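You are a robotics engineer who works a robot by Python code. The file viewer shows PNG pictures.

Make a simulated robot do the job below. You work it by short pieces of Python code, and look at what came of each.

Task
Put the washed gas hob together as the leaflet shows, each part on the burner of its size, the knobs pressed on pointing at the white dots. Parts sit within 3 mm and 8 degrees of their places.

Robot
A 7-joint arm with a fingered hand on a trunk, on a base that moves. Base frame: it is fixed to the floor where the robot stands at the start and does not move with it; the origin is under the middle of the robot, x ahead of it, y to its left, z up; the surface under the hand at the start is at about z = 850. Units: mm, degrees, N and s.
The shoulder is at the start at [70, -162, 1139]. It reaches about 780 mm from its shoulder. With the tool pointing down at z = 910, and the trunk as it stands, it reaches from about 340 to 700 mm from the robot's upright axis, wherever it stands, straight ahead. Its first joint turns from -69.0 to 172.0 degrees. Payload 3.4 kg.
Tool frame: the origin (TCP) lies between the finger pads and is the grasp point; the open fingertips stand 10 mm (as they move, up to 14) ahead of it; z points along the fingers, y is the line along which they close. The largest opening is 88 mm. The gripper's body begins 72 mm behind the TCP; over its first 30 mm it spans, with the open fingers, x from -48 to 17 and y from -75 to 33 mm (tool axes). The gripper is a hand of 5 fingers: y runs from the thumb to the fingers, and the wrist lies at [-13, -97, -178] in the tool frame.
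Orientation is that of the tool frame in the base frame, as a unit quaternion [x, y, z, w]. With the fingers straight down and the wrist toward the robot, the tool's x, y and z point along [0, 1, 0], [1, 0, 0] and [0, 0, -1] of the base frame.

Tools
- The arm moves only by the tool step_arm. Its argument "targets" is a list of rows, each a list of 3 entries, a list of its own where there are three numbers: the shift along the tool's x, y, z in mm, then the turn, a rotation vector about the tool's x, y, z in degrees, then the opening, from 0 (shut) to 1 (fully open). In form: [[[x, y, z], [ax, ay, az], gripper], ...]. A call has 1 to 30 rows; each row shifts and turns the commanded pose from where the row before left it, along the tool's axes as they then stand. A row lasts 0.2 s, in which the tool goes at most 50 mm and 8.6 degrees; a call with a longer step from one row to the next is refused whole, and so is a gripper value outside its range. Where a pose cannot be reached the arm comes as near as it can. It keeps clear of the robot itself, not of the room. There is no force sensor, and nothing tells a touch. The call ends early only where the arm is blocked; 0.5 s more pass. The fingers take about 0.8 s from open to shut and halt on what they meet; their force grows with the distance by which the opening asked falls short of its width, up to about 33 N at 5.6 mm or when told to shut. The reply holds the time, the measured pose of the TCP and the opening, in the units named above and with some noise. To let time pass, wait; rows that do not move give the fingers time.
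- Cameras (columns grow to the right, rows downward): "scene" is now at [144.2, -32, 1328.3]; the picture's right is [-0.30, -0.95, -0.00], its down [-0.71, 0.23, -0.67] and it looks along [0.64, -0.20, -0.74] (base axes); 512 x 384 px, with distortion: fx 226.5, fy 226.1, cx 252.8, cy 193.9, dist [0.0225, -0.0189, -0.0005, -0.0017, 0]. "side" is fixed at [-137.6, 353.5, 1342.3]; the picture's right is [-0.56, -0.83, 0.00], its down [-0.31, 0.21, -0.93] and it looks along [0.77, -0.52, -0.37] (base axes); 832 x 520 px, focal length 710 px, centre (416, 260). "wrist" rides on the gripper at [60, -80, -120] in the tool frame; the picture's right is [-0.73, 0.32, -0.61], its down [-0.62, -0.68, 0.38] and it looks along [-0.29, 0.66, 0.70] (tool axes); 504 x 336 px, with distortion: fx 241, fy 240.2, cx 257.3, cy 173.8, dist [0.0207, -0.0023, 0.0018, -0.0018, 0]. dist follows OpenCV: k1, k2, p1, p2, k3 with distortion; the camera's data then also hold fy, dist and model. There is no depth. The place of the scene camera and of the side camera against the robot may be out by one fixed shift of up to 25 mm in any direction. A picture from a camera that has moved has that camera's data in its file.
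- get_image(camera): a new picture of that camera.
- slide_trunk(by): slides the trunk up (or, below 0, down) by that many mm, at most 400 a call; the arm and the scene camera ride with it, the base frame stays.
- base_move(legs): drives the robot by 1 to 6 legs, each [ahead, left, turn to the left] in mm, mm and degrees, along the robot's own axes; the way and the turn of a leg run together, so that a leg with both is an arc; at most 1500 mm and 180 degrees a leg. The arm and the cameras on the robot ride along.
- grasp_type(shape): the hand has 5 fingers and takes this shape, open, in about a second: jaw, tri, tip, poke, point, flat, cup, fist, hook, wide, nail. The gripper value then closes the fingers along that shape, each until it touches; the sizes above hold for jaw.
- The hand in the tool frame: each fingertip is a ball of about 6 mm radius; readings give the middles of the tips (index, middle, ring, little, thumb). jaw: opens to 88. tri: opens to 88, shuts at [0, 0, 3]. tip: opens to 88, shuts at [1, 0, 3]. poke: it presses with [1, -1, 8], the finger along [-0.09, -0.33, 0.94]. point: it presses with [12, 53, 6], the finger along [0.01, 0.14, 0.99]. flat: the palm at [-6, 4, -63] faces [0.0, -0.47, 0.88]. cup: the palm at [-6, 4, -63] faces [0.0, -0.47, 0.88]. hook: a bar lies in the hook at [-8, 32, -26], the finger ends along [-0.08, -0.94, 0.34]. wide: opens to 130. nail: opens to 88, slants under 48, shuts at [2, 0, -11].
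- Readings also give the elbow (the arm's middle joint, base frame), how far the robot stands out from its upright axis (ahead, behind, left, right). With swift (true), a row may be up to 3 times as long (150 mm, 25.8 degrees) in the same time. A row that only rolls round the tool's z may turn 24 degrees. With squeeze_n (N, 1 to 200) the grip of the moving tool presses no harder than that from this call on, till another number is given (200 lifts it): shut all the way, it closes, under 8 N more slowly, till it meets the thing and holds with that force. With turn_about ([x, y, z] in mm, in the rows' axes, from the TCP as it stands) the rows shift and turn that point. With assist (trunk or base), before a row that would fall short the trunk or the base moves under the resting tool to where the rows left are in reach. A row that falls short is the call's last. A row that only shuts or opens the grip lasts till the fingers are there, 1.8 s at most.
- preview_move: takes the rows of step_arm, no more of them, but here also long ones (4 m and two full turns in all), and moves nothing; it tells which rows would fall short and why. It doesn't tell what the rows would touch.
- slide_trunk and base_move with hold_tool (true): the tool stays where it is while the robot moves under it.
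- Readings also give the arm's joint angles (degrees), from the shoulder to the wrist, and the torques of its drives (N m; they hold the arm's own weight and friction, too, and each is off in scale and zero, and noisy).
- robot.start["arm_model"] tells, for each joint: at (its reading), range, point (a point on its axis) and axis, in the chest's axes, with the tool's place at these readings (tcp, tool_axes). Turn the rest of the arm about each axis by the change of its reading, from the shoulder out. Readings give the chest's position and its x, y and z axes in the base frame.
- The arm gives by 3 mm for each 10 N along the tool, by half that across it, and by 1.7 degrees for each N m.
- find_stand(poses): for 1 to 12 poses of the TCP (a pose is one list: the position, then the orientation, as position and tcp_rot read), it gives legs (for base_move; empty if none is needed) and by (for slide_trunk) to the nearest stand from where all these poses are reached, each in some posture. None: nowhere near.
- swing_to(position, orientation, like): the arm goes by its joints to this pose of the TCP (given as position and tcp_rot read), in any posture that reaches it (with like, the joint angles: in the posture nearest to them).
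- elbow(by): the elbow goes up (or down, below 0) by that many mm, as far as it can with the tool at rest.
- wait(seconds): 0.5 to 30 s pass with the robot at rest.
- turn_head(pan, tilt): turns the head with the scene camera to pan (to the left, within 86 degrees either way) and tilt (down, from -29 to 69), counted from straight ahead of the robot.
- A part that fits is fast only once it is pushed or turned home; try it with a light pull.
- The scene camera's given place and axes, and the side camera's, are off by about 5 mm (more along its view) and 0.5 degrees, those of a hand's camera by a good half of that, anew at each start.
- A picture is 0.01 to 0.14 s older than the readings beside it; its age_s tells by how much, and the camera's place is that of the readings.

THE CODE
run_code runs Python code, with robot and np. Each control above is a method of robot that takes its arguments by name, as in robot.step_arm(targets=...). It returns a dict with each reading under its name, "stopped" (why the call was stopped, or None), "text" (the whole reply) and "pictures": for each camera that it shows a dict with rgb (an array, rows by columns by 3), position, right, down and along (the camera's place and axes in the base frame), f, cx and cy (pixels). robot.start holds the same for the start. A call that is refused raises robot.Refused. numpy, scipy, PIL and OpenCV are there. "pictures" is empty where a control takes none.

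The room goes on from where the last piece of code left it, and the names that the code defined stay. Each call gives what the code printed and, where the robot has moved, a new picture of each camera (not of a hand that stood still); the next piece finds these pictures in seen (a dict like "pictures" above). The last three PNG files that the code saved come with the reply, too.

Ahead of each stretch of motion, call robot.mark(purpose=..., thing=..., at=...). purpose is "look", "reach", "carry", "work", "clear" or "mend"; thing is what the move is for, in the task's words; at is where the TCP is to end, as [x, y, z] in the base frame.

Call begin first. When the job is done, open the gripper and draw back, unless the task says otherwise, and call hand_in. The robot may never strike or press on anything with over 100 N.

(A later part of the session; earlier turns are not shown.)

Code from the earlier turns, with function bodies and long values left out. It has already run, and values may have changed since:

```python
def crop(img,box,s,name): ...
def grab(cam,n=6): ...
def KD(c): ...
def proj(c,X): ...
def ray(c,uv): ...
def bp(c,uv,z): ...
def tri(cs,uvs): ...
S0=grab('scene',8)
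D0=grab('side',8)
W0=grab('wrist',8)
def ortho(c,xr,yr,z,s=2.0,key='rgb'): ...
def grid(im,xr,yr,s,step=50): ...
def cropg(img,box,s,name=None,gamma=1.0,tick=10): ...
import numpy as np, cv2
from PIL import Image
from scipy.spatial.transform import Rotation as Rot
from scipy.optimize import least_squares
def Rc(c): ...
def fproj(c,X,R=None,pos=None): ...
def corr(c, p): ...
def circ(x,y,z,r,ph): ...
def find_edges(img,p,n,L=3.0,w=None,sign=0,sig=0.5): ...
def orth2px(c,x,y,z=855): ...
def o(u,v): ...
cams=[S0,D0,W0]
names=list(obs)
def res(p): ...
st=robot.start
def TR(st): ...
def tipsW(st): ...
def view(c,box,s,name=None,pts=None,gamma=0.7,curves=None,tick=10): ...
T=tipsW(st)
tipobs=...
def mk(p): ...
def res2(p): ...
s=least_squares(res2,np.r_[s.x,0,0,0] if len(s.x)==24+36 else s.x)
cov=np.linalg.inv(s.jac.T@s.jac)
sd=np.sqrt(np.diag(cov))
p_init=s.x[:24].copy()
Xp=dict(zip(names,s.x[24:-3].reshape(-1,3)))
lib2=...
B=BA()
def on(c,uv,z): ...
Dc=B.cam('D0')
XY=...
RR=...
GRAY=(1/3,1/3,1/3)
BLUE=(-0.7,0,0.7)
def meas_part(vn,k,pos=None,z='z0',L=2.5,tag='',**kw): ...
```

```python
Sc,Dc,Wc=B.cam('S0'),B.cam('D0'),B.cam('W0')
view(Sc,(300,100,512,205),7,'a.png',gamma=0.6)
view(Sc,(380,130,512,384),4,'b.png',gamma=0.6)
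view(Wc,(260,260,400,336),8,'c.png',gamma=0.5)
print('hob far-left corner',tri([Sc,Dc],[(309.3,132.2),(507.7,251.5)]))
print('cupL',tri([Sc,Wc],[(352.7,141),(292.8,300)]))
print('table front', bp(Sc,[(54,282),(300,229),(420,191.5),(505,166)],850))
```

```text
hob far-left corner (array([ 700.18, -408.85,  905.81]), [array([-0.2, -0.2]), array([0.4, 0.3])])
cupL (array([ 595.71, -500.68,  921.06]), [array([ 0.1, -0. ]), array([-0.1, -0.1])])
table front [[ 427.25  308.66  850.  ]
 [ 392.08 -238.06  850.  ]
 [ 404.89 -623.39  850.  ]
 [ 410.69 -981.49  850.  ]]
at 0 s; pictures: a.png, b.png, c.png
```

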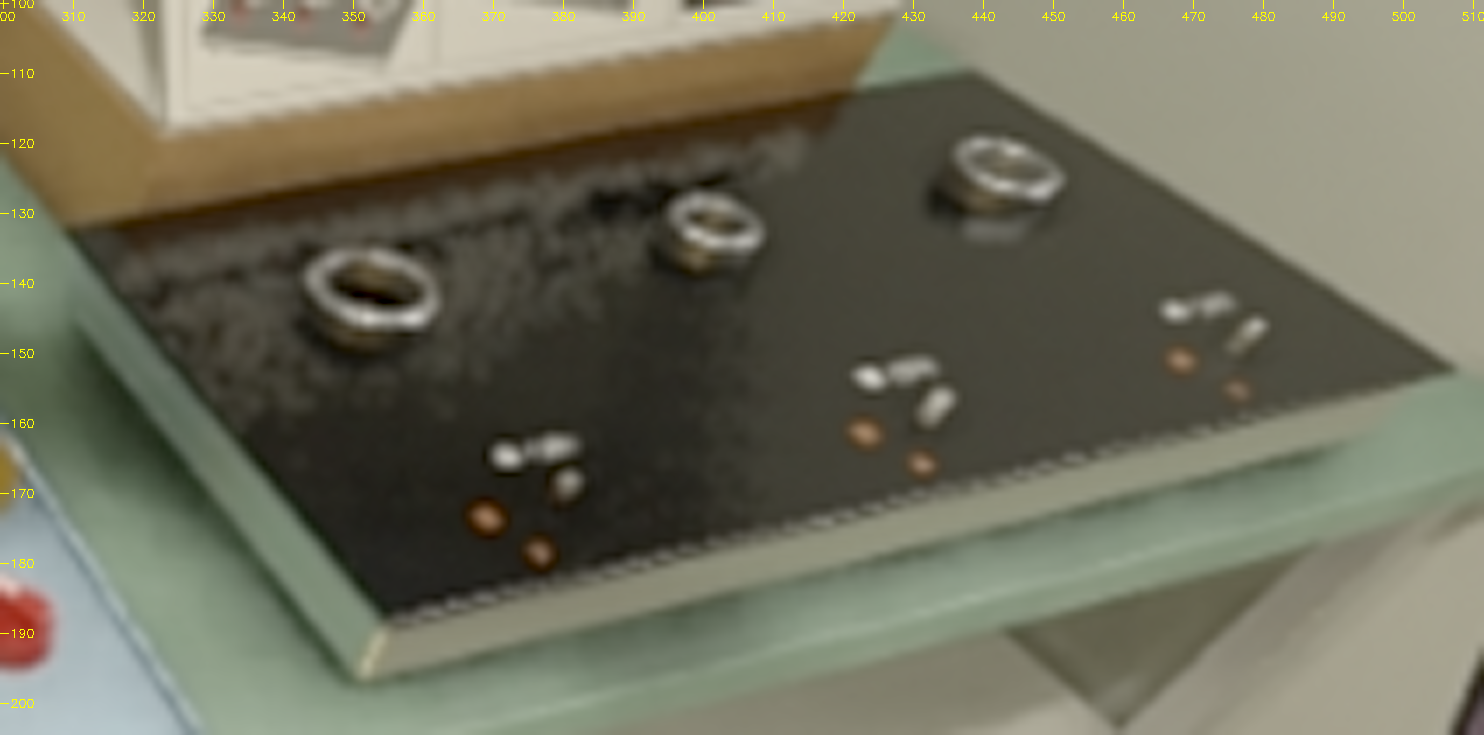

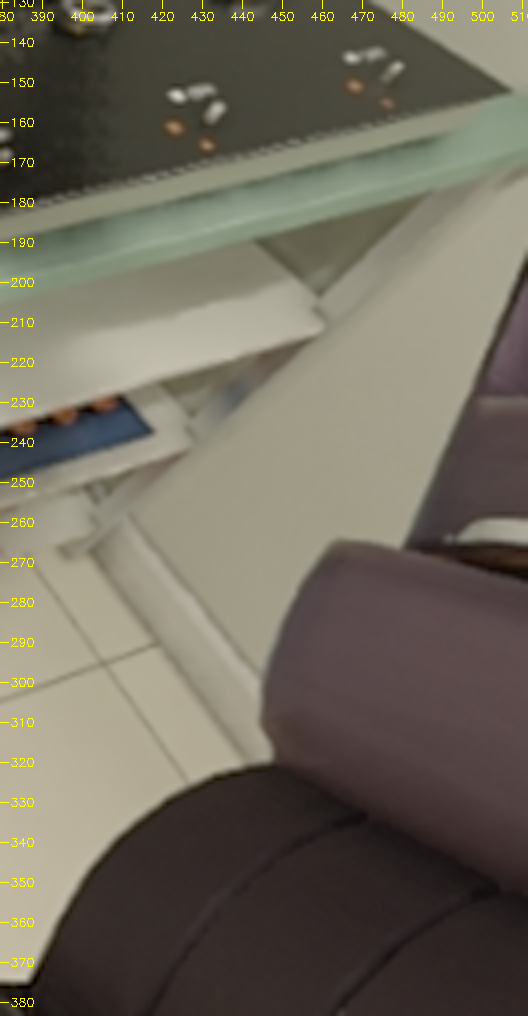

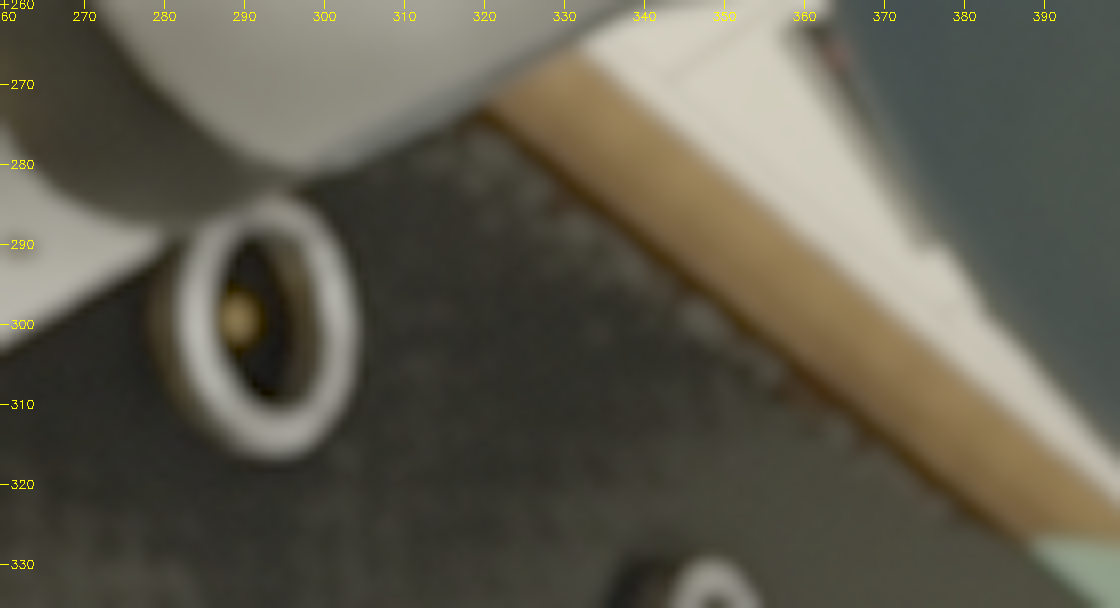

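```python
print('cups',bp(Sc,[(352.7,141),(401.6,131.5),(443.4,124)],921))
print('hob corners',bp(Sc,[(309.3,132.2),(354.5,188.7),(507.3,152.3),(438,109.5)],906))
print('spindle foot',bp(Sc,[(379.5,170),(431.5,159.5),(476,149.5)],906))
print('spindle top',bp(Sc,[(380.7,168.3),(434,156.7),(479,146.2)],920))
print('white dots',bp(Sc,[(371.8,164.7),(423.8,153.4),(467.2,143.9)],906))
print('text',bp(Sc,[(378.5,163.5),(429.6,152.4),(473,143)],906))
print('orange',bp(Sc,[(369,173.5),(376.6,178.4),(423,161.4),(431.2,165.9),(468.3,151),(476.3,155.2)],906))
print('right wall floor',bp(Sc,[(405,266),(441,319)],0))
print('table edge',bp(Sc,[(54,280),(200,250.5),(360,203.5),(420,191.5)],850), bp(Dc,[(260,498),(540,392)],850))
print('leaflet block', tri([Sc,Dc],[(320.5,119.5),(524,225)]), tri([Sc,Dc],[(297,95),(460,200)]))
print('leaflet top R', tri([Sc,Dc],[(436.3,2.8),(640.5,48)]))
print('leaflet bottom R', tri([Sc,Dc],[(428.3,101.3),(683.5,187.5)]))
print('shelf', bp(Sc,[(146,327),(426,237)],200),bp(Sc,[(165,345),(396,267)],0))
Image.fromarray(grid(ortho(Sc,(400,760),(-950,-380),906,2.5),(400,760),(-950,-380),2.5)).save('a.png')
am=st['arm_model']
AP=np.array(am['point'],float);AA=np.array(am['axis'],float);AA/=np.linalg.norm(AA,axis=1,keepdims=True);Q0=np.array(am['at']);QR=np.array(am['range'])
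T0=np.array(am['tcp']);R0=np.array(am['tool_axes']).T;u_,s_,v_=np.linalg.svd(R0);R0=u_@v_
def fk(q,full=False):
    R=np.eye(3);t=np.zeros(3);ps=[];ax=[]
    for i in range(7):
        ps.append(R@AP[i]+t);ax.append(R@AA[i])
        Ri=Rot.from_rotvec(AA[i]*np.radians(q[i]-Q0[i])).as_matrix()
        t=t+R@(AP[i]-Ri@AP[i]);R=R@Ri
    return (R@T0+t,R@R0,np.array(ps),np.array(ax)) if full else (R@T0+t,R@R0)
def ik(p,R,q0,m=4,wq=0.002):
    def f(q):
        a,b=fk(q);return np.r_[(a-p),np.degrees(Rot.from_matrix(b@R.T).as_rotvec())*4,wq*(q-q0)]
    s=least_squares(f,np.clip(q0,QR[:,0]+m+.1,QR[:,1]-m-.1),bounds=(QR[:,0]+m,QR[:,1]-m),max_nfev=60)
    return s.x,np.linalg.norm(s.fun[:6])
def Rdown(yaw,pitch=0,roll=0):
    # yaw: heading of tool y; pitch>0 lifts tool +y (fingers point forward)
    Rd=np.array([[0,1,0],[1,0,0],[0,0,-1.]]).T
    return Rot.from_euler('z',yaw,degrees=True).as_matrix()@Rd@Rot.from_euler('xy',[-pitch,roll],degrees=True).as_matrix()
print(Rdown(0,20))
```

```text
cups [[ 595.68 -500.33  921.  ]
 [ 593.62 -681.47  921.  ]
 [ 588.93 -850.6   921.  ]]
hob corners [[ 698.86 -408.72  906.  ]
 [ 431.12 -400.53  906.  ]
 [ 421.96 -943.15  906.  ]
 [ 692.15 -947.14  906.  ]]
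spindle foot [[ 471.97 -508.86  906.  ]
 [ 464.81 -684.29  906.  ]
 [ 461.67 -857.44  906.  ]]
spindle top [[ 465.47 -500.58  920.  ]
 [ 461.53 -679.59  920.  ]
 [ 460.29 -854.58  920.  ]]
white dots [[ 497.36 -502.7   906.  ]
 [ 494.39 -684.95  906.  ]
 [ 491.86 -856.66  906.  ]]
text [[ 496.06 -524.32  906.  ]
 [ 493.03 -705.66  906.  ]
 [ 489.99 -879.57  906.  ]]
orange [[ 468.59 -472.05  906.  ]
 [ 446.16 -479.39  906.  ]
 [ 465.38 -653.64  906.  ]
 [ 442.61 -660.67  906.  ]
 [ 463.12 -826.78  906.  ]
 [ 440.36 -832.11  906.  ]]
right wall floor [[  418.1  -1109.1      0.  ]
 [  117.78 -1079.23     0.  ]]
table edge [[ 431.98  309.67  850.  ]
 [ 408.16    8.7   850.  ]
 [ 418.18 -431.29  850.  ]
 [ 404.89 -623.39  850.  ]] [[ 422.66  161.02  850.  ]
 [ 408.32 -212.36  850.  ]]
leaflet block (array([ 693.22, -435.7 ,  950.77]), [array([-0., -0.]), array([0.1, 0. ])]) (array([ 878.33, -440.8 ,  947.47]), [array([-0., -0.]), array([0., 0.])])
leaflet top R (array([ 866.15, -899.43, 1202.39]), [array([-0.1, -0.1]), array([0.1, 0.1])])
leaflet bottom R (array([ 704.12, -883.47,  941.64]), [array([-0.6, -0.1]), array([ 1., -0.])])
shelf [[  489.32   337.45   200.  ]
 [  480.7  -1189.2    200.  ]] [[  443.12   314.32     0.  ]
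 [  429.54 -1051.62     0.  ]]
[[ 0.    0.94  0.34]
 [ 1.    0.    0.  ]
 [ 0.    0.34 -0.94]]
at 0 s; pictures: a.png
```

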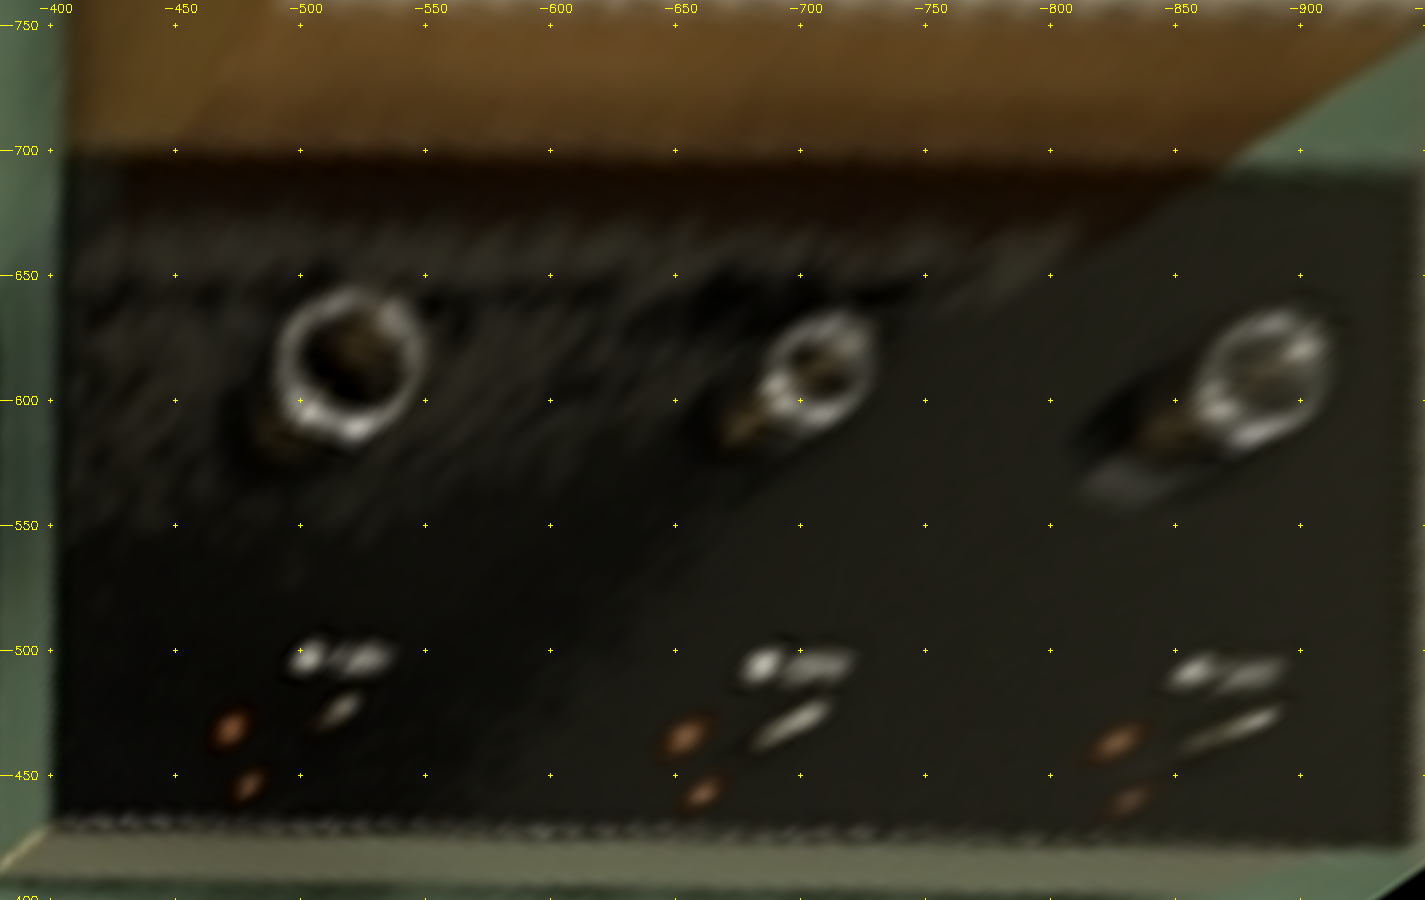

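```python
# support arms from the side picture (top outer corners, inner ends)
def armfit(k,outer,inner):
    cx,cy,R=B.P[k+'.x'],B.P[k+'.y'],B.P[k+'.R']
    def f(p):
        a,z,ri,ro=p;r=[]
        for j,(uo,ui) in enumerate(zip(outer,inner)):
            an=np.radians(a+90*j);d=np.array([np.cos(an),np.sin(an)])
            if uo: r+=list(fproj(Dc,np.r_[[cx,cy]+d*ro,z])[0]-uo)
            if ui: r+=list(fproj(Dc,np.r_[[cx,cy]+d*ri,z])[0]-ui)
        return np.array(r)
    s=least_squares(f,[45,910,20,R]);print(k,s.x,s.fun)
armfit('supL',[(123.5,301.3),(135,329.5),(214.7,313.5),(197,286.7)],[(154.7,304.8),(158.7,314.2),(183.5,309),(177.5,299.5)])
armfit('supM',[(348.5,304.5),(380,330),(438,313),(403,290)],[(379.5,307.3),(388.7,315),(403.5,310.3),(395.8,303.5)])
B.add('tr.b',4,3)
for k in('trayL','trayM','trayS'):
    print(B.measure('D0',k+'.botn',[k+'.x',k+'.y','z0',[k+'.R',(-1.,'tr.b')]],'near',2,w=GRAY,sign=1,minG=2))
B.solve();B.pp('tr.','ht')
seeds=[Q0,np.array([60,30,-40,60,0,-40,0.]),np.array([90,60,-70,50,60,-40,0.]),np.array([30,20,-10,70,0,-40,0.])]
def reach(stand,p,R,zc=1139.6,m=6):
    x,y,h=stand;Rz=Rot.from_euler('z',h,degrees=True).as_matrix()
    pl=Rz.T@(np.array(p,float)-[x,y,zc]);Rl=Rz.T@R
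    w=pl+Rl@[-13,-97,-178];d=np.linalg.norm(w-AP[1])
    if d>575:return None,d
    for q0 in seeds:
        q,e=ik(pl,Rl,q0,m)
        if e<0.5:return q,d
    return None,d
def wd(stand,p,R,zc=1139.6):
    x,y,h=stand;Rz=Rot.from_euler('z',h,degrees=True).as_matrix()
    return np.linalg.norm(Rz.T@(np.array(p,float)+R@[-13,-97,-178]-[x,y,zc])-AP[1])
for q4 in(2,10,20,30,40,60,100,140):
    q=Q0.copy();q[3]=q4;p,R=fk(q);print(q4,np.linalg.norm(p+R@[-13,-97,-178]-AP[1]))
PO={'trayL':((752,-70,865),25,20),'trayM':((590,4,865),42,20),'trayS':((616,140,865),52,20),
'baseL':((657,-233,875),20,0),'baseM':((837,-302,875),8,0),'baseS':((476,39,875),55,0),'crownM':((511,201,870),60,0),'crownS':((721,-281,870),10,0),'capS':((518,143,870),58,0),
'supL':((772,159,910),45,0),'supL2':((814,117,910),45,0),'supS':((778,-167,910),45,0),'supM':((589,-97,910),45,0),
'bM':((589,-852,935),-45,0),'bS':((593,-681,935),-35,0),'bL':((596,-500,935),-10,0),'k3':((461,-856,930),-88,0),'k1':((467,-502,930),-88,0),'k3b':((461,-856,930),0,0),'supMp':((568,-873,960),-45,0)}
for stand in[(110,-150,0),(110,-200,20),(110,-230,30),(115,-260,35)]:
    print(stand,{k:int(wd(stand,p,Rdown(a,b))) for k,(p,a,b) in PO.items()})
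```

```text
supL [ 39.81 912.77  23.22  73.26] [ 0.1  -0.47 -0.81  0.16  0.33  0.68 -0.43 -0.25 -0.15 -0.28 -0.79 -0.12  0.04 -0.2   0.25  0.66]
supM [ 43.18 912.47  17.68  64.52] [-0.33  0.06  0.66  0.38  0.1  -0.21  0.47 -0.65 -0.17  0.3   1.23 -0.23  0.33  0.29 -0.28  0.07]
53
46
38
mean |r|/sig 0.56 3458
ht=10.3(0.1) tr.d=3.0(3.0) tr.b=3.1(0.2)
2 570.6233729022792
10 572.5571499615005
20 571.0794271741572
30 565.2862788860419
40 555.2227571569243
60 522.6309048499722
100 411.81961537323554
140 252.8632339556176
(110, -150, 0) {'trayL': 490, 'trayM': 393, 'trayS': 498, 'baseL': 401, 'baseM': 570, 'baseS': 373, 'crownM': 521, 'crownS': 457, 'capS': 479, 'supL': 663, 'supL2': 674, 'supS': 545, 'supM': 378, 'bM': 586, 'bS': 462, 'bL': 370, 'k3': 523, 'k1': 289, 'k3b': 590, 'supMp': 592}
(110, -200, 20) {'trayL': 452, 'trayM': 365, 'trayS': 475, 'baseL': 354, 'baseM': 520, 'baseS': 354, 'crownM': 508, 'crownS': 408, 'capS': 462, 'supL': 633, 'supL2': 641, 'supS': 498, 'supM': 339, 'bM': 545, 'bS': 416, 'bL': 318, 'k3': 484, 'k1': 236, 'k3b': 560, 'supMp': 552}
(110, -230, 30) {'trayL': 437, 'trayM': 355, 'trayS': 468, 'baseL': 336, 'baseM': 500, 'baseS': 349, 'crownM': 505, 'crownS': 389, 'capS': 458, 'supL': 623, 'supL2': 629, 'supS': 479, 'supM': 325, 'bM': 529, 'bS': 397, 'bL': 298, 'k3': 469, 'k1': 215, 'k3b': 548, 'supMp': 536}
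(115, -260, 35) {'trayL': 434, 'trayM': 358, 'trayS': 473, 'baseL': 327, 'baseM': 487, 'baseS': 357, 'crownM': 515, 'crownS': 378, 'capS': 467, 'supL': 625, 'supL2': 629, 'supS': 470, 'supM': 323, 'bM': 507, 'bS': 375, 'bL': 277, 'k3': 448, 'k1': 197, 'k3b': 528, 'supMp': 515}
at 0 s; pictures: none, as the robot has not moved
```

```python
def leg_to(st,x,y,h):
    x0,y0,h0=st['robot x, y, heading'];d=h-h0;a=np.radians(h0+d/2)
    v=np.array([[np.cos(a),np.sin(a)],[-np.sin(a),np.cos(a)]])@[x-x0,y-y0]/np.sinc(d/360)
    return [float(v[0]),float(v[1]),float(d)]
def brief(r):
    print({k:r[k] for k in('stopped','time','position','tcp_rot','gripper_width','joint angles','elbow') if k in r})
lg=leg_to(st,105,-230,30);print(lg)
robot.mark(purpose='reach',thing='large drip tray',at=[752,-70,865])
st=robot.base_move(legs=[lg]);print(st['text'])
st=robot.turn_head(pan=-42,tilt=48);print(st['text'])
```

```text
[42.692145145199376, -252.13671739643826, 29.8]
time: 2.4
position: [650.5, -167.3, 1189.6]
tcp_rot: [0.501, 0.866, 0.0, -0.002]
gripper_width: 87.6
shape: jaw
fingertips: [[5.0, 48.3, 2.2], [-8.9, 49.8, 3.1], [-23.0, 49.9, 0.0], [-35.8, 48.0, -16.4], [-0.2, -49.8, 1.0]]
joint angles: [134.5, 52.7, -104.5, 99.7, 93.1, -80.8, 46.2]
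joint torques: [9.29, -5.74, 4.15, -1.43, -0.22, 0.25, 0.1]
elbow: [496.8, -460.7, 1281.8]
trunk travel left (down, up): [-625.0, 315.0]
robot x, y, heading: [108.0, -231.2, 29.8]
stands out: [569.0, 261.0, 261.0, 464.0]
chest position: [108.4, -235.1, 1139.2]
chest axes: [[0.8668, 0.4987, -0.0007], [-0.4987, 0.8668, 0.0024], [0.0018, -0.0017, 1.0]]
head pan, tilt: [-17.5, 48.0]
time: 3.7
position: [650.0, -166.9, 1189.8]
tcp_rot: [0.501, 0.866, 0.0, -0.001]
gripper_width: 87.6
shape: jaw
fingertips: [[5.0, 48.3, 2.2], [-8.9, 49.8, 3.1], [-23.0, 49.9, 0.0], [-35.8, 48.0, -16.4], [-0.2, -49.8, 1.0]]
joint angles: [134.5, 52.6, -104.5, 99.7, 93.1, -80.9, 46.2]
joint torques: [9.52, -5.34, 4.13, -1.68, -0.24, 0.31, 0.06]
elbow: [496.8, -461.5, 1282.1]
trunk travel left (down, up): [-625.0, 315.0]
robot x, y, heading: [108.1, -231.3, 29.8]
stands out: [569.0, 261.0, 261.0, 463.0]
chest position: [108.0, -234.9, 1139.2]
chest axes: [[0.8667, 0.4987, -0.0006], [-0.4987, 0.8667, 0.0019], [0.0015, -0.0014, 1.0]]
head pan, tilt: [-42.0, 48.0]
at 4 s; pictures: scene, wrist, side
```

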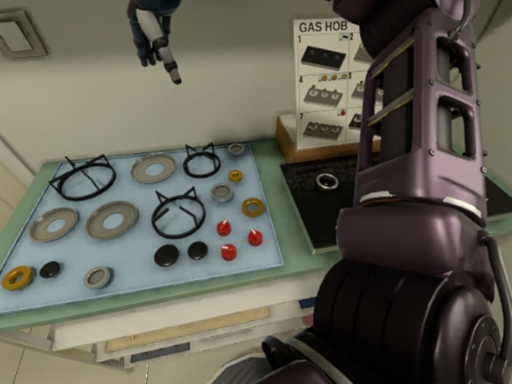

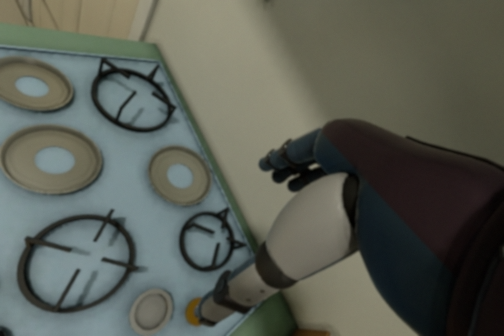

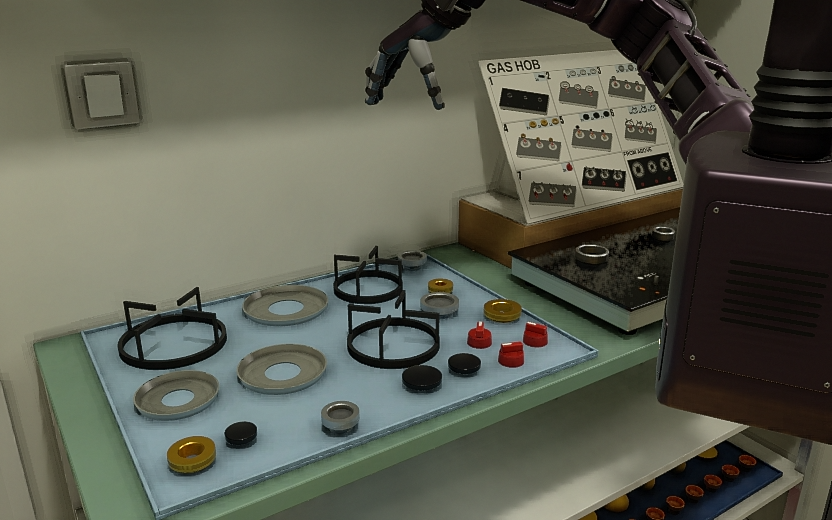

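```python
S1=grab('scene',5);D1=grab('side',5);W1=grab('wrist',5)
for i in range(6): B.add(f'sc2.{i}',B.P[f'scene.{i}'],[1,1,1,.2,.2,.2][i])
for i in range(3): B.add(f'sc2.s{i}',B.P[f'scene.s{i}'],10)
B.addview('S1',S1,'sc2');B.addview('D1',D1,'side',0.01,0.001);B.addview('W1',W1,'wrist')
for i in range(6): B.pr[f'vW0.{i}']=(0,2 if i<3 else 0.2)
def handmask_w(shape=(336,504)):
    m=np.zeros(shape,np.uint8)
    cv2.fillPoly(m,[np.array([(255,160),(320,115),(504,120),(504,336),(360,336),(300,290),(215,330),(192,325),(195,295),(262,235),(280,195)])],1)
    return m>0
B.V['W1']['mask']=handmask_w()
for L in (5,3,2,1.5):
    for vn in ('S1','W1'):
        for k in XY: meas_part(vn,k,L=L)
    B.solve(it=4)
B.pp('sc2','side','wrist','vW0','vW1','z0')
for k in XY:B.pp(k+'.x',k+'.y')
T1=tipsW(st)
B.show('W1',(0,30,270,336),3.5,'a.png')
view(B.cam('D1'),(350,20,460,120),8,'b.png',T1,0.6)
view(B.cam('D1'),(560,210,690,330),9,'c.png',None,0.6);
```

```text
mean |r|/sig 0.63 5216
mean |r|/sig 0.61 5187
mean |r|/sig 0.58 5155
mean |r|/sig 0.58 5147
side.0=0.25(2.93) side.1=0.04(2.93) side.2=-0.56(4.76) side.3=0.07(0.03) side.4=0.08(0.11) side.5=0.15(0.05) wrist.0=0.11(1.28) wrist.1=-0.43(1.25) wrist.2=5.9(1.5) wrist.3=-0.08(0.10) wrist.4=0.03(0.10) wrist.5=-0.18(0.10) side.s0=-6.6(6.1) side.s1=-2.0(5.1) side.s2=0.78(3.57) vW0.0=0.95(0.86) vW0.1=0.51(0.98) vW0.2=-0.42(0.83) vW0.3=0.01(0.07) vW0.4=-0.04(0.09) vW0.5=0.04(0.06) z0=857.4(2.8) sc2.0=0.02(1.00) sc2.1=0.40(1.00) sc2.2=-1.1(1.0) sc2.3=-0.14(0.06) sc2.4=0.38(0.09) sc2.5=-0.22(0.09) sc2.s0=-10.7(2.6) sc2.s1=2.8(1.8) sc2.s2=0.99(1.88) vW1.0=-0.01(0.20) vW1.1=-0.01(0.20) vW1.2=0.03(0.20) vW1.3=-0.00(0.03) vW1.4=0.00(0.03) vW1.5=-0.01(0.03)
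trayL.x=809.1(2.4) trayL.y=-44.9(1.6)
trayM.x=631.3(1.6) trayM.y=40.8(1.9)
trayS.x=645.7(1.7) trayS.y=174.6(2.7)
baseL.x=656.9(1.6) baseL.y=-233.5(1.3)
baseM.x=836.7(2.6) baseM.y=-303.0(1.7)
baseS.x=477.0(1.5) baseS.y=37.1(1.9)
crownL.x=594.1(1.5) crownL.y=-307.2(1.6)
crownM.x=511.3(1.6) crownM.y=199.1(2.8)
crownS.x=719.7(1.9) crownS.y=-281.3(1.5)
capL.x=502.0(1.4) capL.y=-94.1(1.3)
capM.x=499.7(1.4) capM.y=-160.7(1.2)
capS.x=519.0(1.5) capS.y=141.0(2.5)
supL.x=792.2(2.4) supL.y=136.3(2.5)
supM.x=610.6(1.5) supM.y=-119.6(1.3)
supS.x=798.0(2.3) supS.y=-188.6(1.3)
knob1.x=547.1(1.4) knob1.y=-224.9(1.3)
knob2.x=482.6(1.4) knob2.y=-227.9(1.3)
knob3.x=505.0(1.4) knob3.y=-293.3(1.5)
at 4 s; pictures: a.png, b.png, c.png
```

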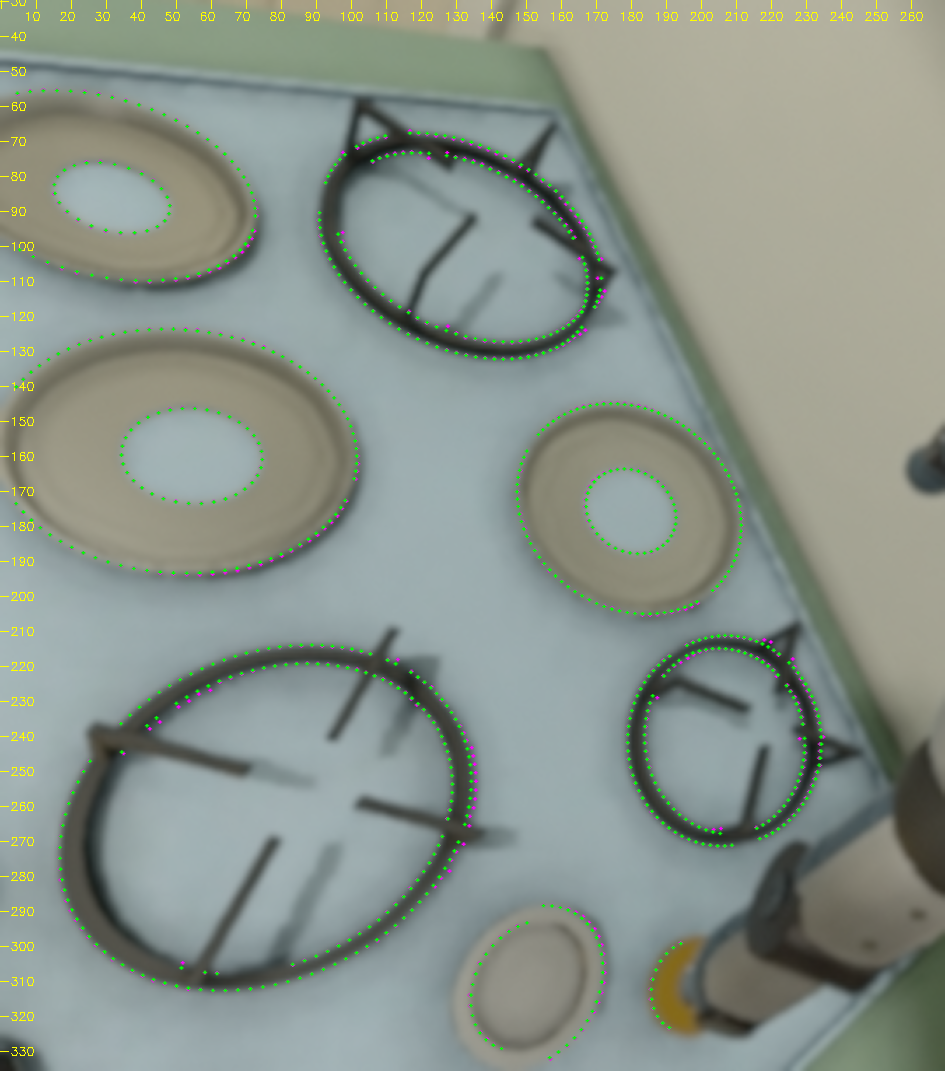

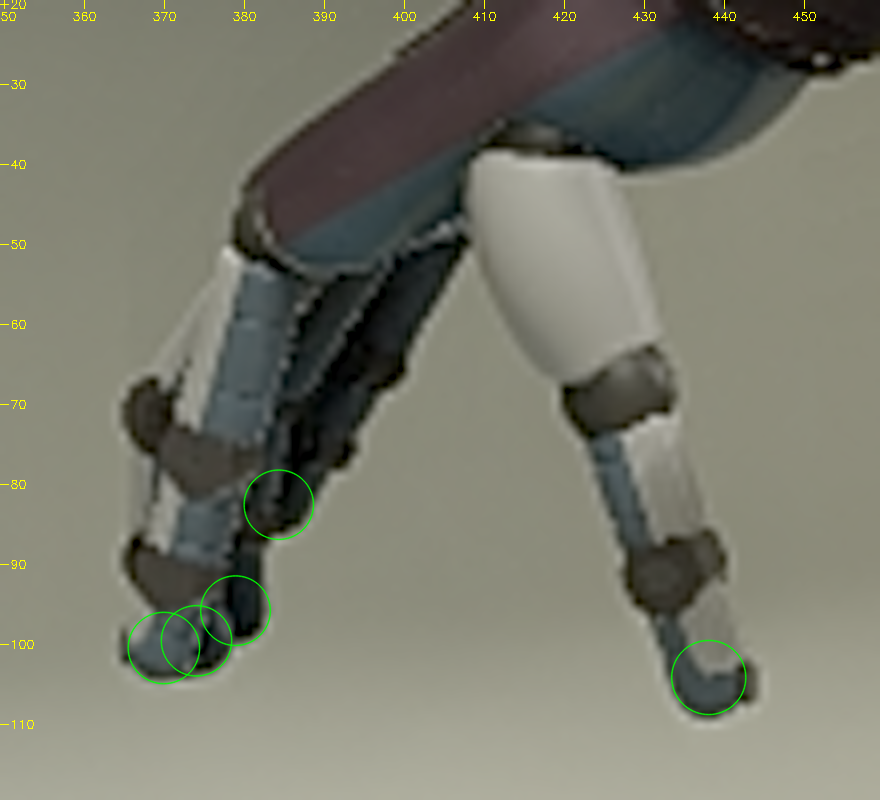

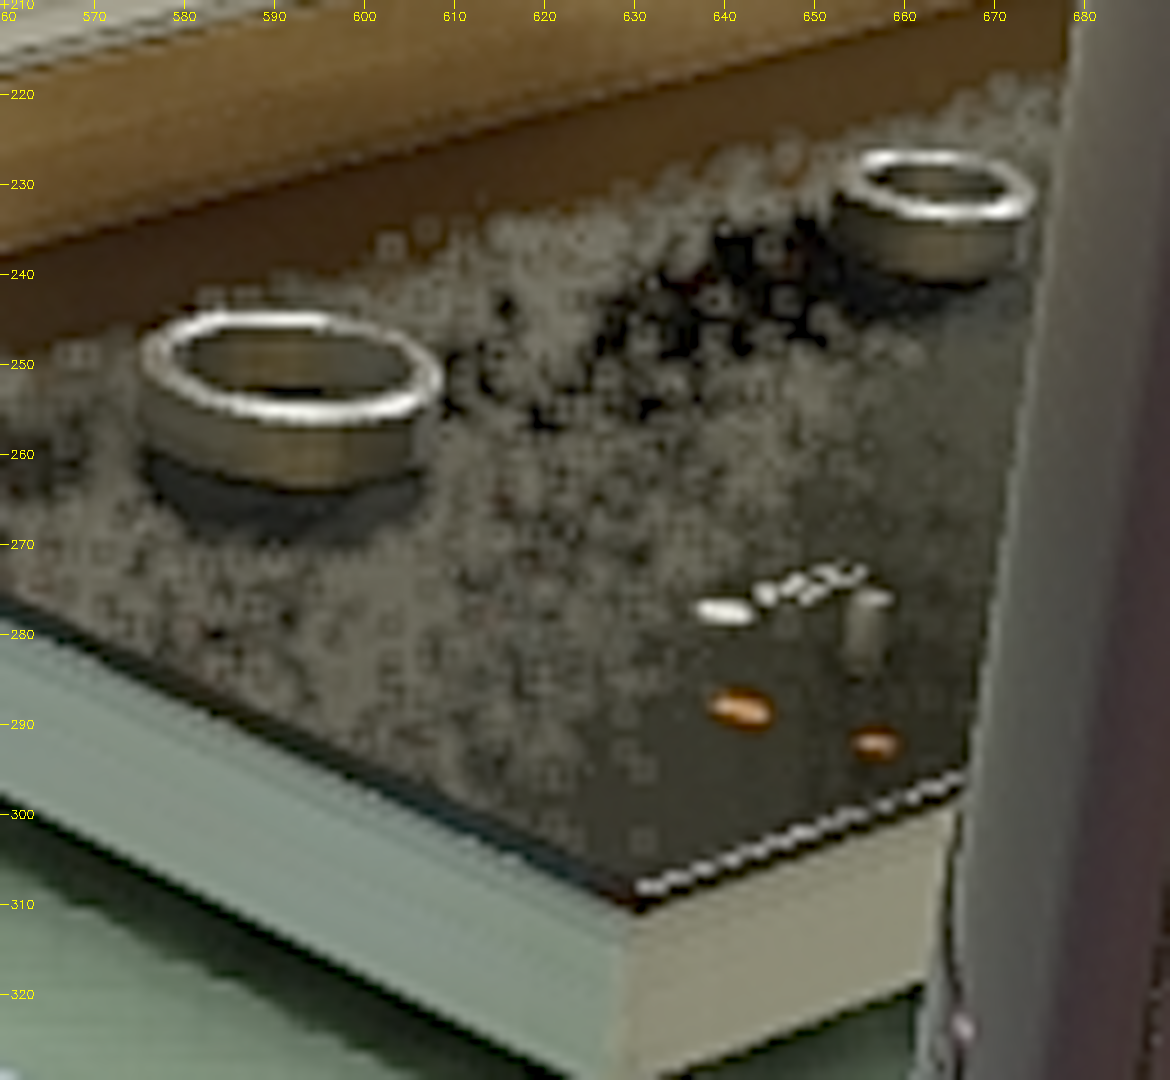

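```python
B.V.pop('D1');D1c=B.fix(D1,'side');B.addview('D1',D1,'side',0.01,0.001)
LOG=[]
def logmount(r,c):
    p,R=TR(r);LOG.append((R.T@(c['position']-p),R.T@Rc(c).T))
logmount(robot.start,W0);logmount(st,W1)
robot.mark(purpose='reach',thing='large drip tray',at=[752,-75,866])
st=robot.grasp_type(shape='tri');print(st['text'])
W1b=grab('wrist',1);logmount(st,W1b)
for a,b in LOG:print(a,b.T.round(4).ravel())
```

```text
time: 4.6
position: [650.0, -166.9, 1189.8]
tcp_rot: [0.501, 0.866, 0.0, -0.001]
gripper_width: 86.5
shape: tri
fingertips: [[7.5, 49.0, 2.3], [-7.1, 50.0, 3.3], [-21.0, -6.4, -43.2], [-30.9, -7.9, -46.2], [-0.2, -49.8, 1.0]]
joint angles: [134.5, 52.6, -104.5, 99.7, 93.1, -80.9, 46.2]
joint torques: [9.66, -5.25, 4.21, -1.62, -0.22, 0.27, 0.07]
elbow: [496.8, -461.5, 1282.1]
trunk travel left (down, up): [-625.0, 315.0]
robot x, y, heading: [108.1, -231.3, 29.8]
stands out: [569.0, 261.0, 261.0, 463.0]
chest position: [108.0, -234.9, 1139.2]
chest axes: [[0.8668, 0.4987, -0.0006], [-0.4987, 0.8667, 0.0019], [0.0014, -0.0014, 1.0]]
head pan, tilt: [-42.0, 48.0]
[  59.41  -80.37 -120.63] [-0.72  0.33 -0.61 -0.63 -0.68  0.38 -0.29  0.66  0.7 ]
[  59.33  -79.86 -120.12] [-0.73  0.32 -0.61 -0.62 -0.68  0.38 -0.29  0.66  0.7 ]
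[  59.33  -79.86 -120.12] [-0.73  0.32 -0.61 -0.62 -0.68  0.38 -0.29  0.66  0.7 ]
at 5 s; pictures: scene, wrist, side
```

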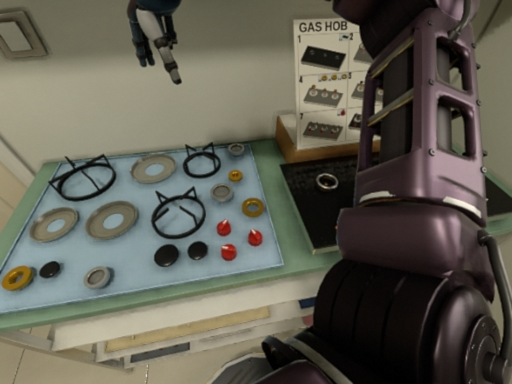

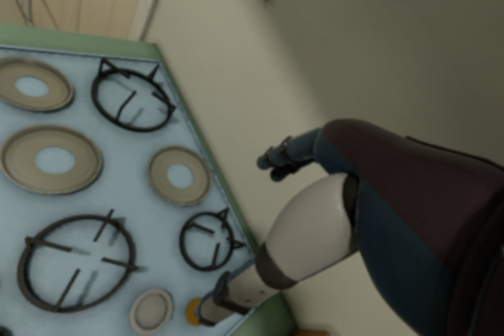

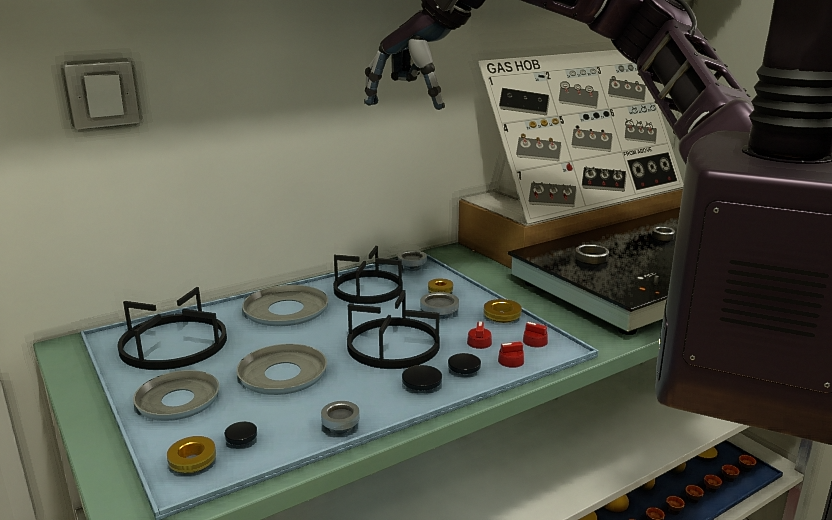

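```python
MP=np.array([60.,-80,-120])
def ypr(R):
    Rd=np.array([[0,1,0],[1,0,0],[0,0,-1.]]).T
    best=least_squares(lambda a:Rot.from_matrix(Rdown(*a).T@R).as_rotvec(),[np.degrees(np.arctan2(R[1,1],R[0,1])),0,0]);return best.x
def cur():
    p,R=TR(st);return np.r_[p,ypr(R)]
def plan(start,wps,smooth=2.0,hold=0):
    # start, wps: 7-vectors x y z yaw pitch roll g ; wps entries (vec, mm per row)
    ts=[0];V=[np.array(start,float)]
    for w,v in wps:
        w=np.array(w,float);a=V[-1]
        ang=np.degrees(Rot.from_matrix(Rdown(*a[3:6]).T@Rdown(*w[3:6])).magnitude())
        ts.append(ts[-1]+max(np.linalg.norm(w[:3]-a[:3])/v,ang/7.6,abs(w[6]-a[6])/0.3,0.3));V.append(w)
    V=np.array(V);Tt=ts[-1]+smooth;n=int(np.ceil(Tt-1e-6));out=[]
    for i in range(1,n+1):
        t=i*Tt/n-np.linspace(0,smooth,41)
        out.append([np.interp(t,ts,V[:,k]).mean() for k in range(7)])
    out[-1]=list(V[-1])
    return np.array(out+[out[-1]]*hold)
def torows(start,tr):
    rows=[];p=np.array(start[:3]);R=Rdown(*start[3:6])
    for w in tr:
        R2=Rdown(*w[3:6])
        rows.append([[round(float(x),3) for x in R.T@(w[:3]-p)],[round(float(x),3) for x in np.degrees(Rot.from_matrix(R.T@R2).as_rotvec())],round(float(np.clip(w[6],0,1)),4)])
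        p=w[:3];R=R2
    return rows
G=1.0;CMD=np.r_[cur(),G];HIST=[]
def run(tr,**kw):
    global st,CMD
    rows=torows(CMD,tr)
    for i in range(0,len(rows),30):
        st=robot.step_arm(targets=rows[i:i+30],**kw)
        if st['stopped']:print('STOPPED',st['text']);break
    CMD=tr[-1].copy();HIST.append((CMD.copy(),{k:v for k,v in st.items() if k!='pictures'}))
    if 'wrist' in st.get('pictures',{}):logmount(st,st['pictures']['wrist'])
    print('rows',len(rows),'t',st['time'],'cmd',CMD,'meas-cmd',cur()-CMD[:6],'w',st['gripper_width'],'q',st['joint angles'],'el',st['elbow'],'tq',st['joint torques'])
    print('  tips',[st['fingertips'][i] for i in(0,1,4)])
    return st
def go(wps,smooth=2.0,hold=0,**kw): return run(plan(CMD,wps,smooth,hold),**kw)
def pv(wps,smooth=2.0):
    r=robot.preview_move(targets=torows(CMD,plan(CMD,wps,smooth))[:30]);print(r['text'])
def dirv(a):return np.array([np.cos(np.radians(a)),np.sin(np.radians(a))])
def XYo(k):return np.array([B.P[k+'.x'],B.P[k+'.y']])
pin=XYo('trayL')-65.5*dirv(28)
w=[(np.r_[pin-10*dirv(28),960,28,17,0,0.17],42),(np.r_[pin,912,28,17,0,0.17],25)]
print(CMD,len(plan(CMD,w)));pv(w)
```

```text
[ 650.   -166.9  1189.8    29.9    -0.06    0.1     1.  ] 11
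every row is in reach
fingertips at the last pose, as now bent (base frame): [[789.0, -46.0, 925.0], [797.0, -58.0, 924.0], [744.0, -102.0, 952.0], [746.0, -112.0, 954.0], [708.0, -97.0, 897.0]]
at 5 s; pictures: scene, wrist, side
```

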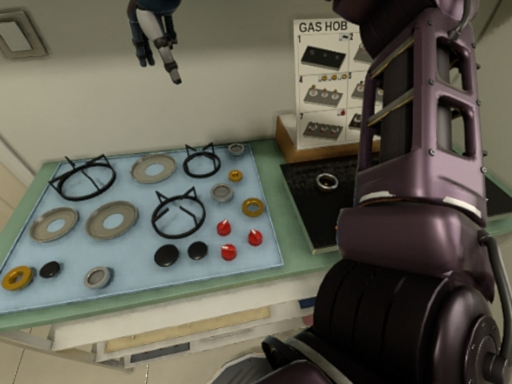

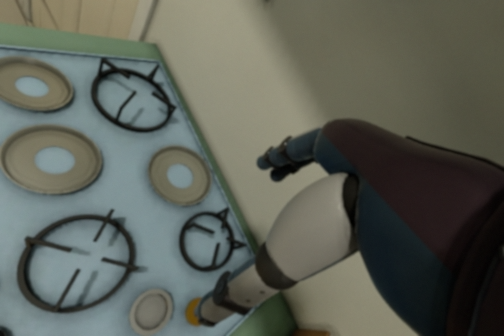

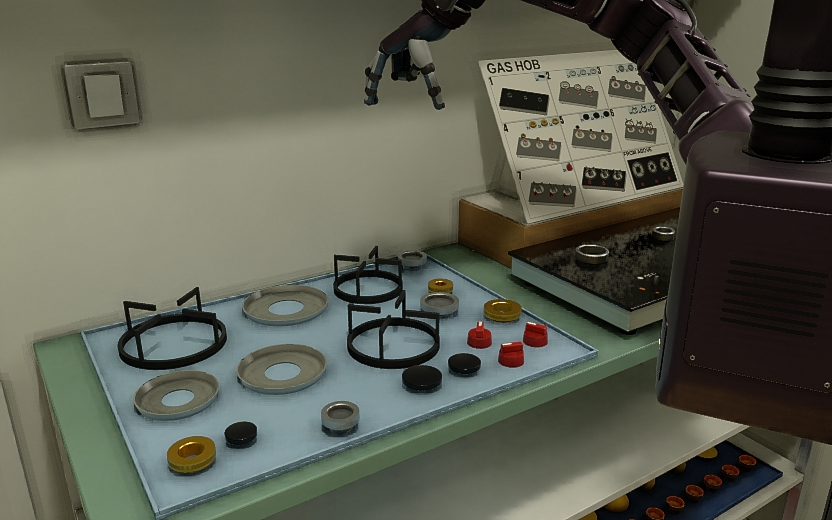

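```python
w=[(np.r_[pin-10*dirv(28),960,28,17,0,0.17],42),(np.r_[pin,900,28,17,0,0.17],25)]
go(w)
W2=grab('wrist',4);D2=grab('side',3)
B.addview('W2',W2,'wrist');B.addview('D2',D2,'side',0.01,0.001)
T2=tipsW(st);print(T2,LOG[-1][0])
ph=np.linspace(0,2*np.pi,60)
def cv_(k,z,r):return circ(B.P[k+'.x'],B.P[k+'.y'],B.P['z0']+z,B.P[k+r],ph)
view(B.cam('W2'),(0,0,400,336),3,'a.png',T2,0.7,[cv_('trayL',1,'.r'),cv_('trayL',10.3,'.R'),cv_('supL',11.5,'.R')],tick=20)
view(B.cam('D2'),(240,200,420,340),6,'b.png',T2,0.7);
```

```text
rows 11 t 7.9 cmd [751.31 -75.62 900.    28.    17.     0.     0.17] meas-cmd [-1.41  0.22  1.4  -0.04 -0.24  0.02] w 13.8 q [95.6, 42.6, -118.3, 93.3, 30.3, -44.9, 90.0] el [554.1, -383.5, 1151.3] tq [13.32, -0.84, 4.58, -0.32, -0.28, -0.09, 0.03]
  tips [[7.6, 13.0, 2.8], [-6.8, 13.0, 2.8], [0.8, -13.8, 3.2]]
[[ 758.05  -62.47  902.47]
 [ 764.8   -75.19  902.47]
 [ 742.95 -103.78  945.15]
 [ 744.8  -113.22  949.21]
 [ 738.67  -80.45  894.36]] [  59.33  -79.86 -120.12]
at 8 s; pictures: scene, wrist, side, a.png, b.png
```

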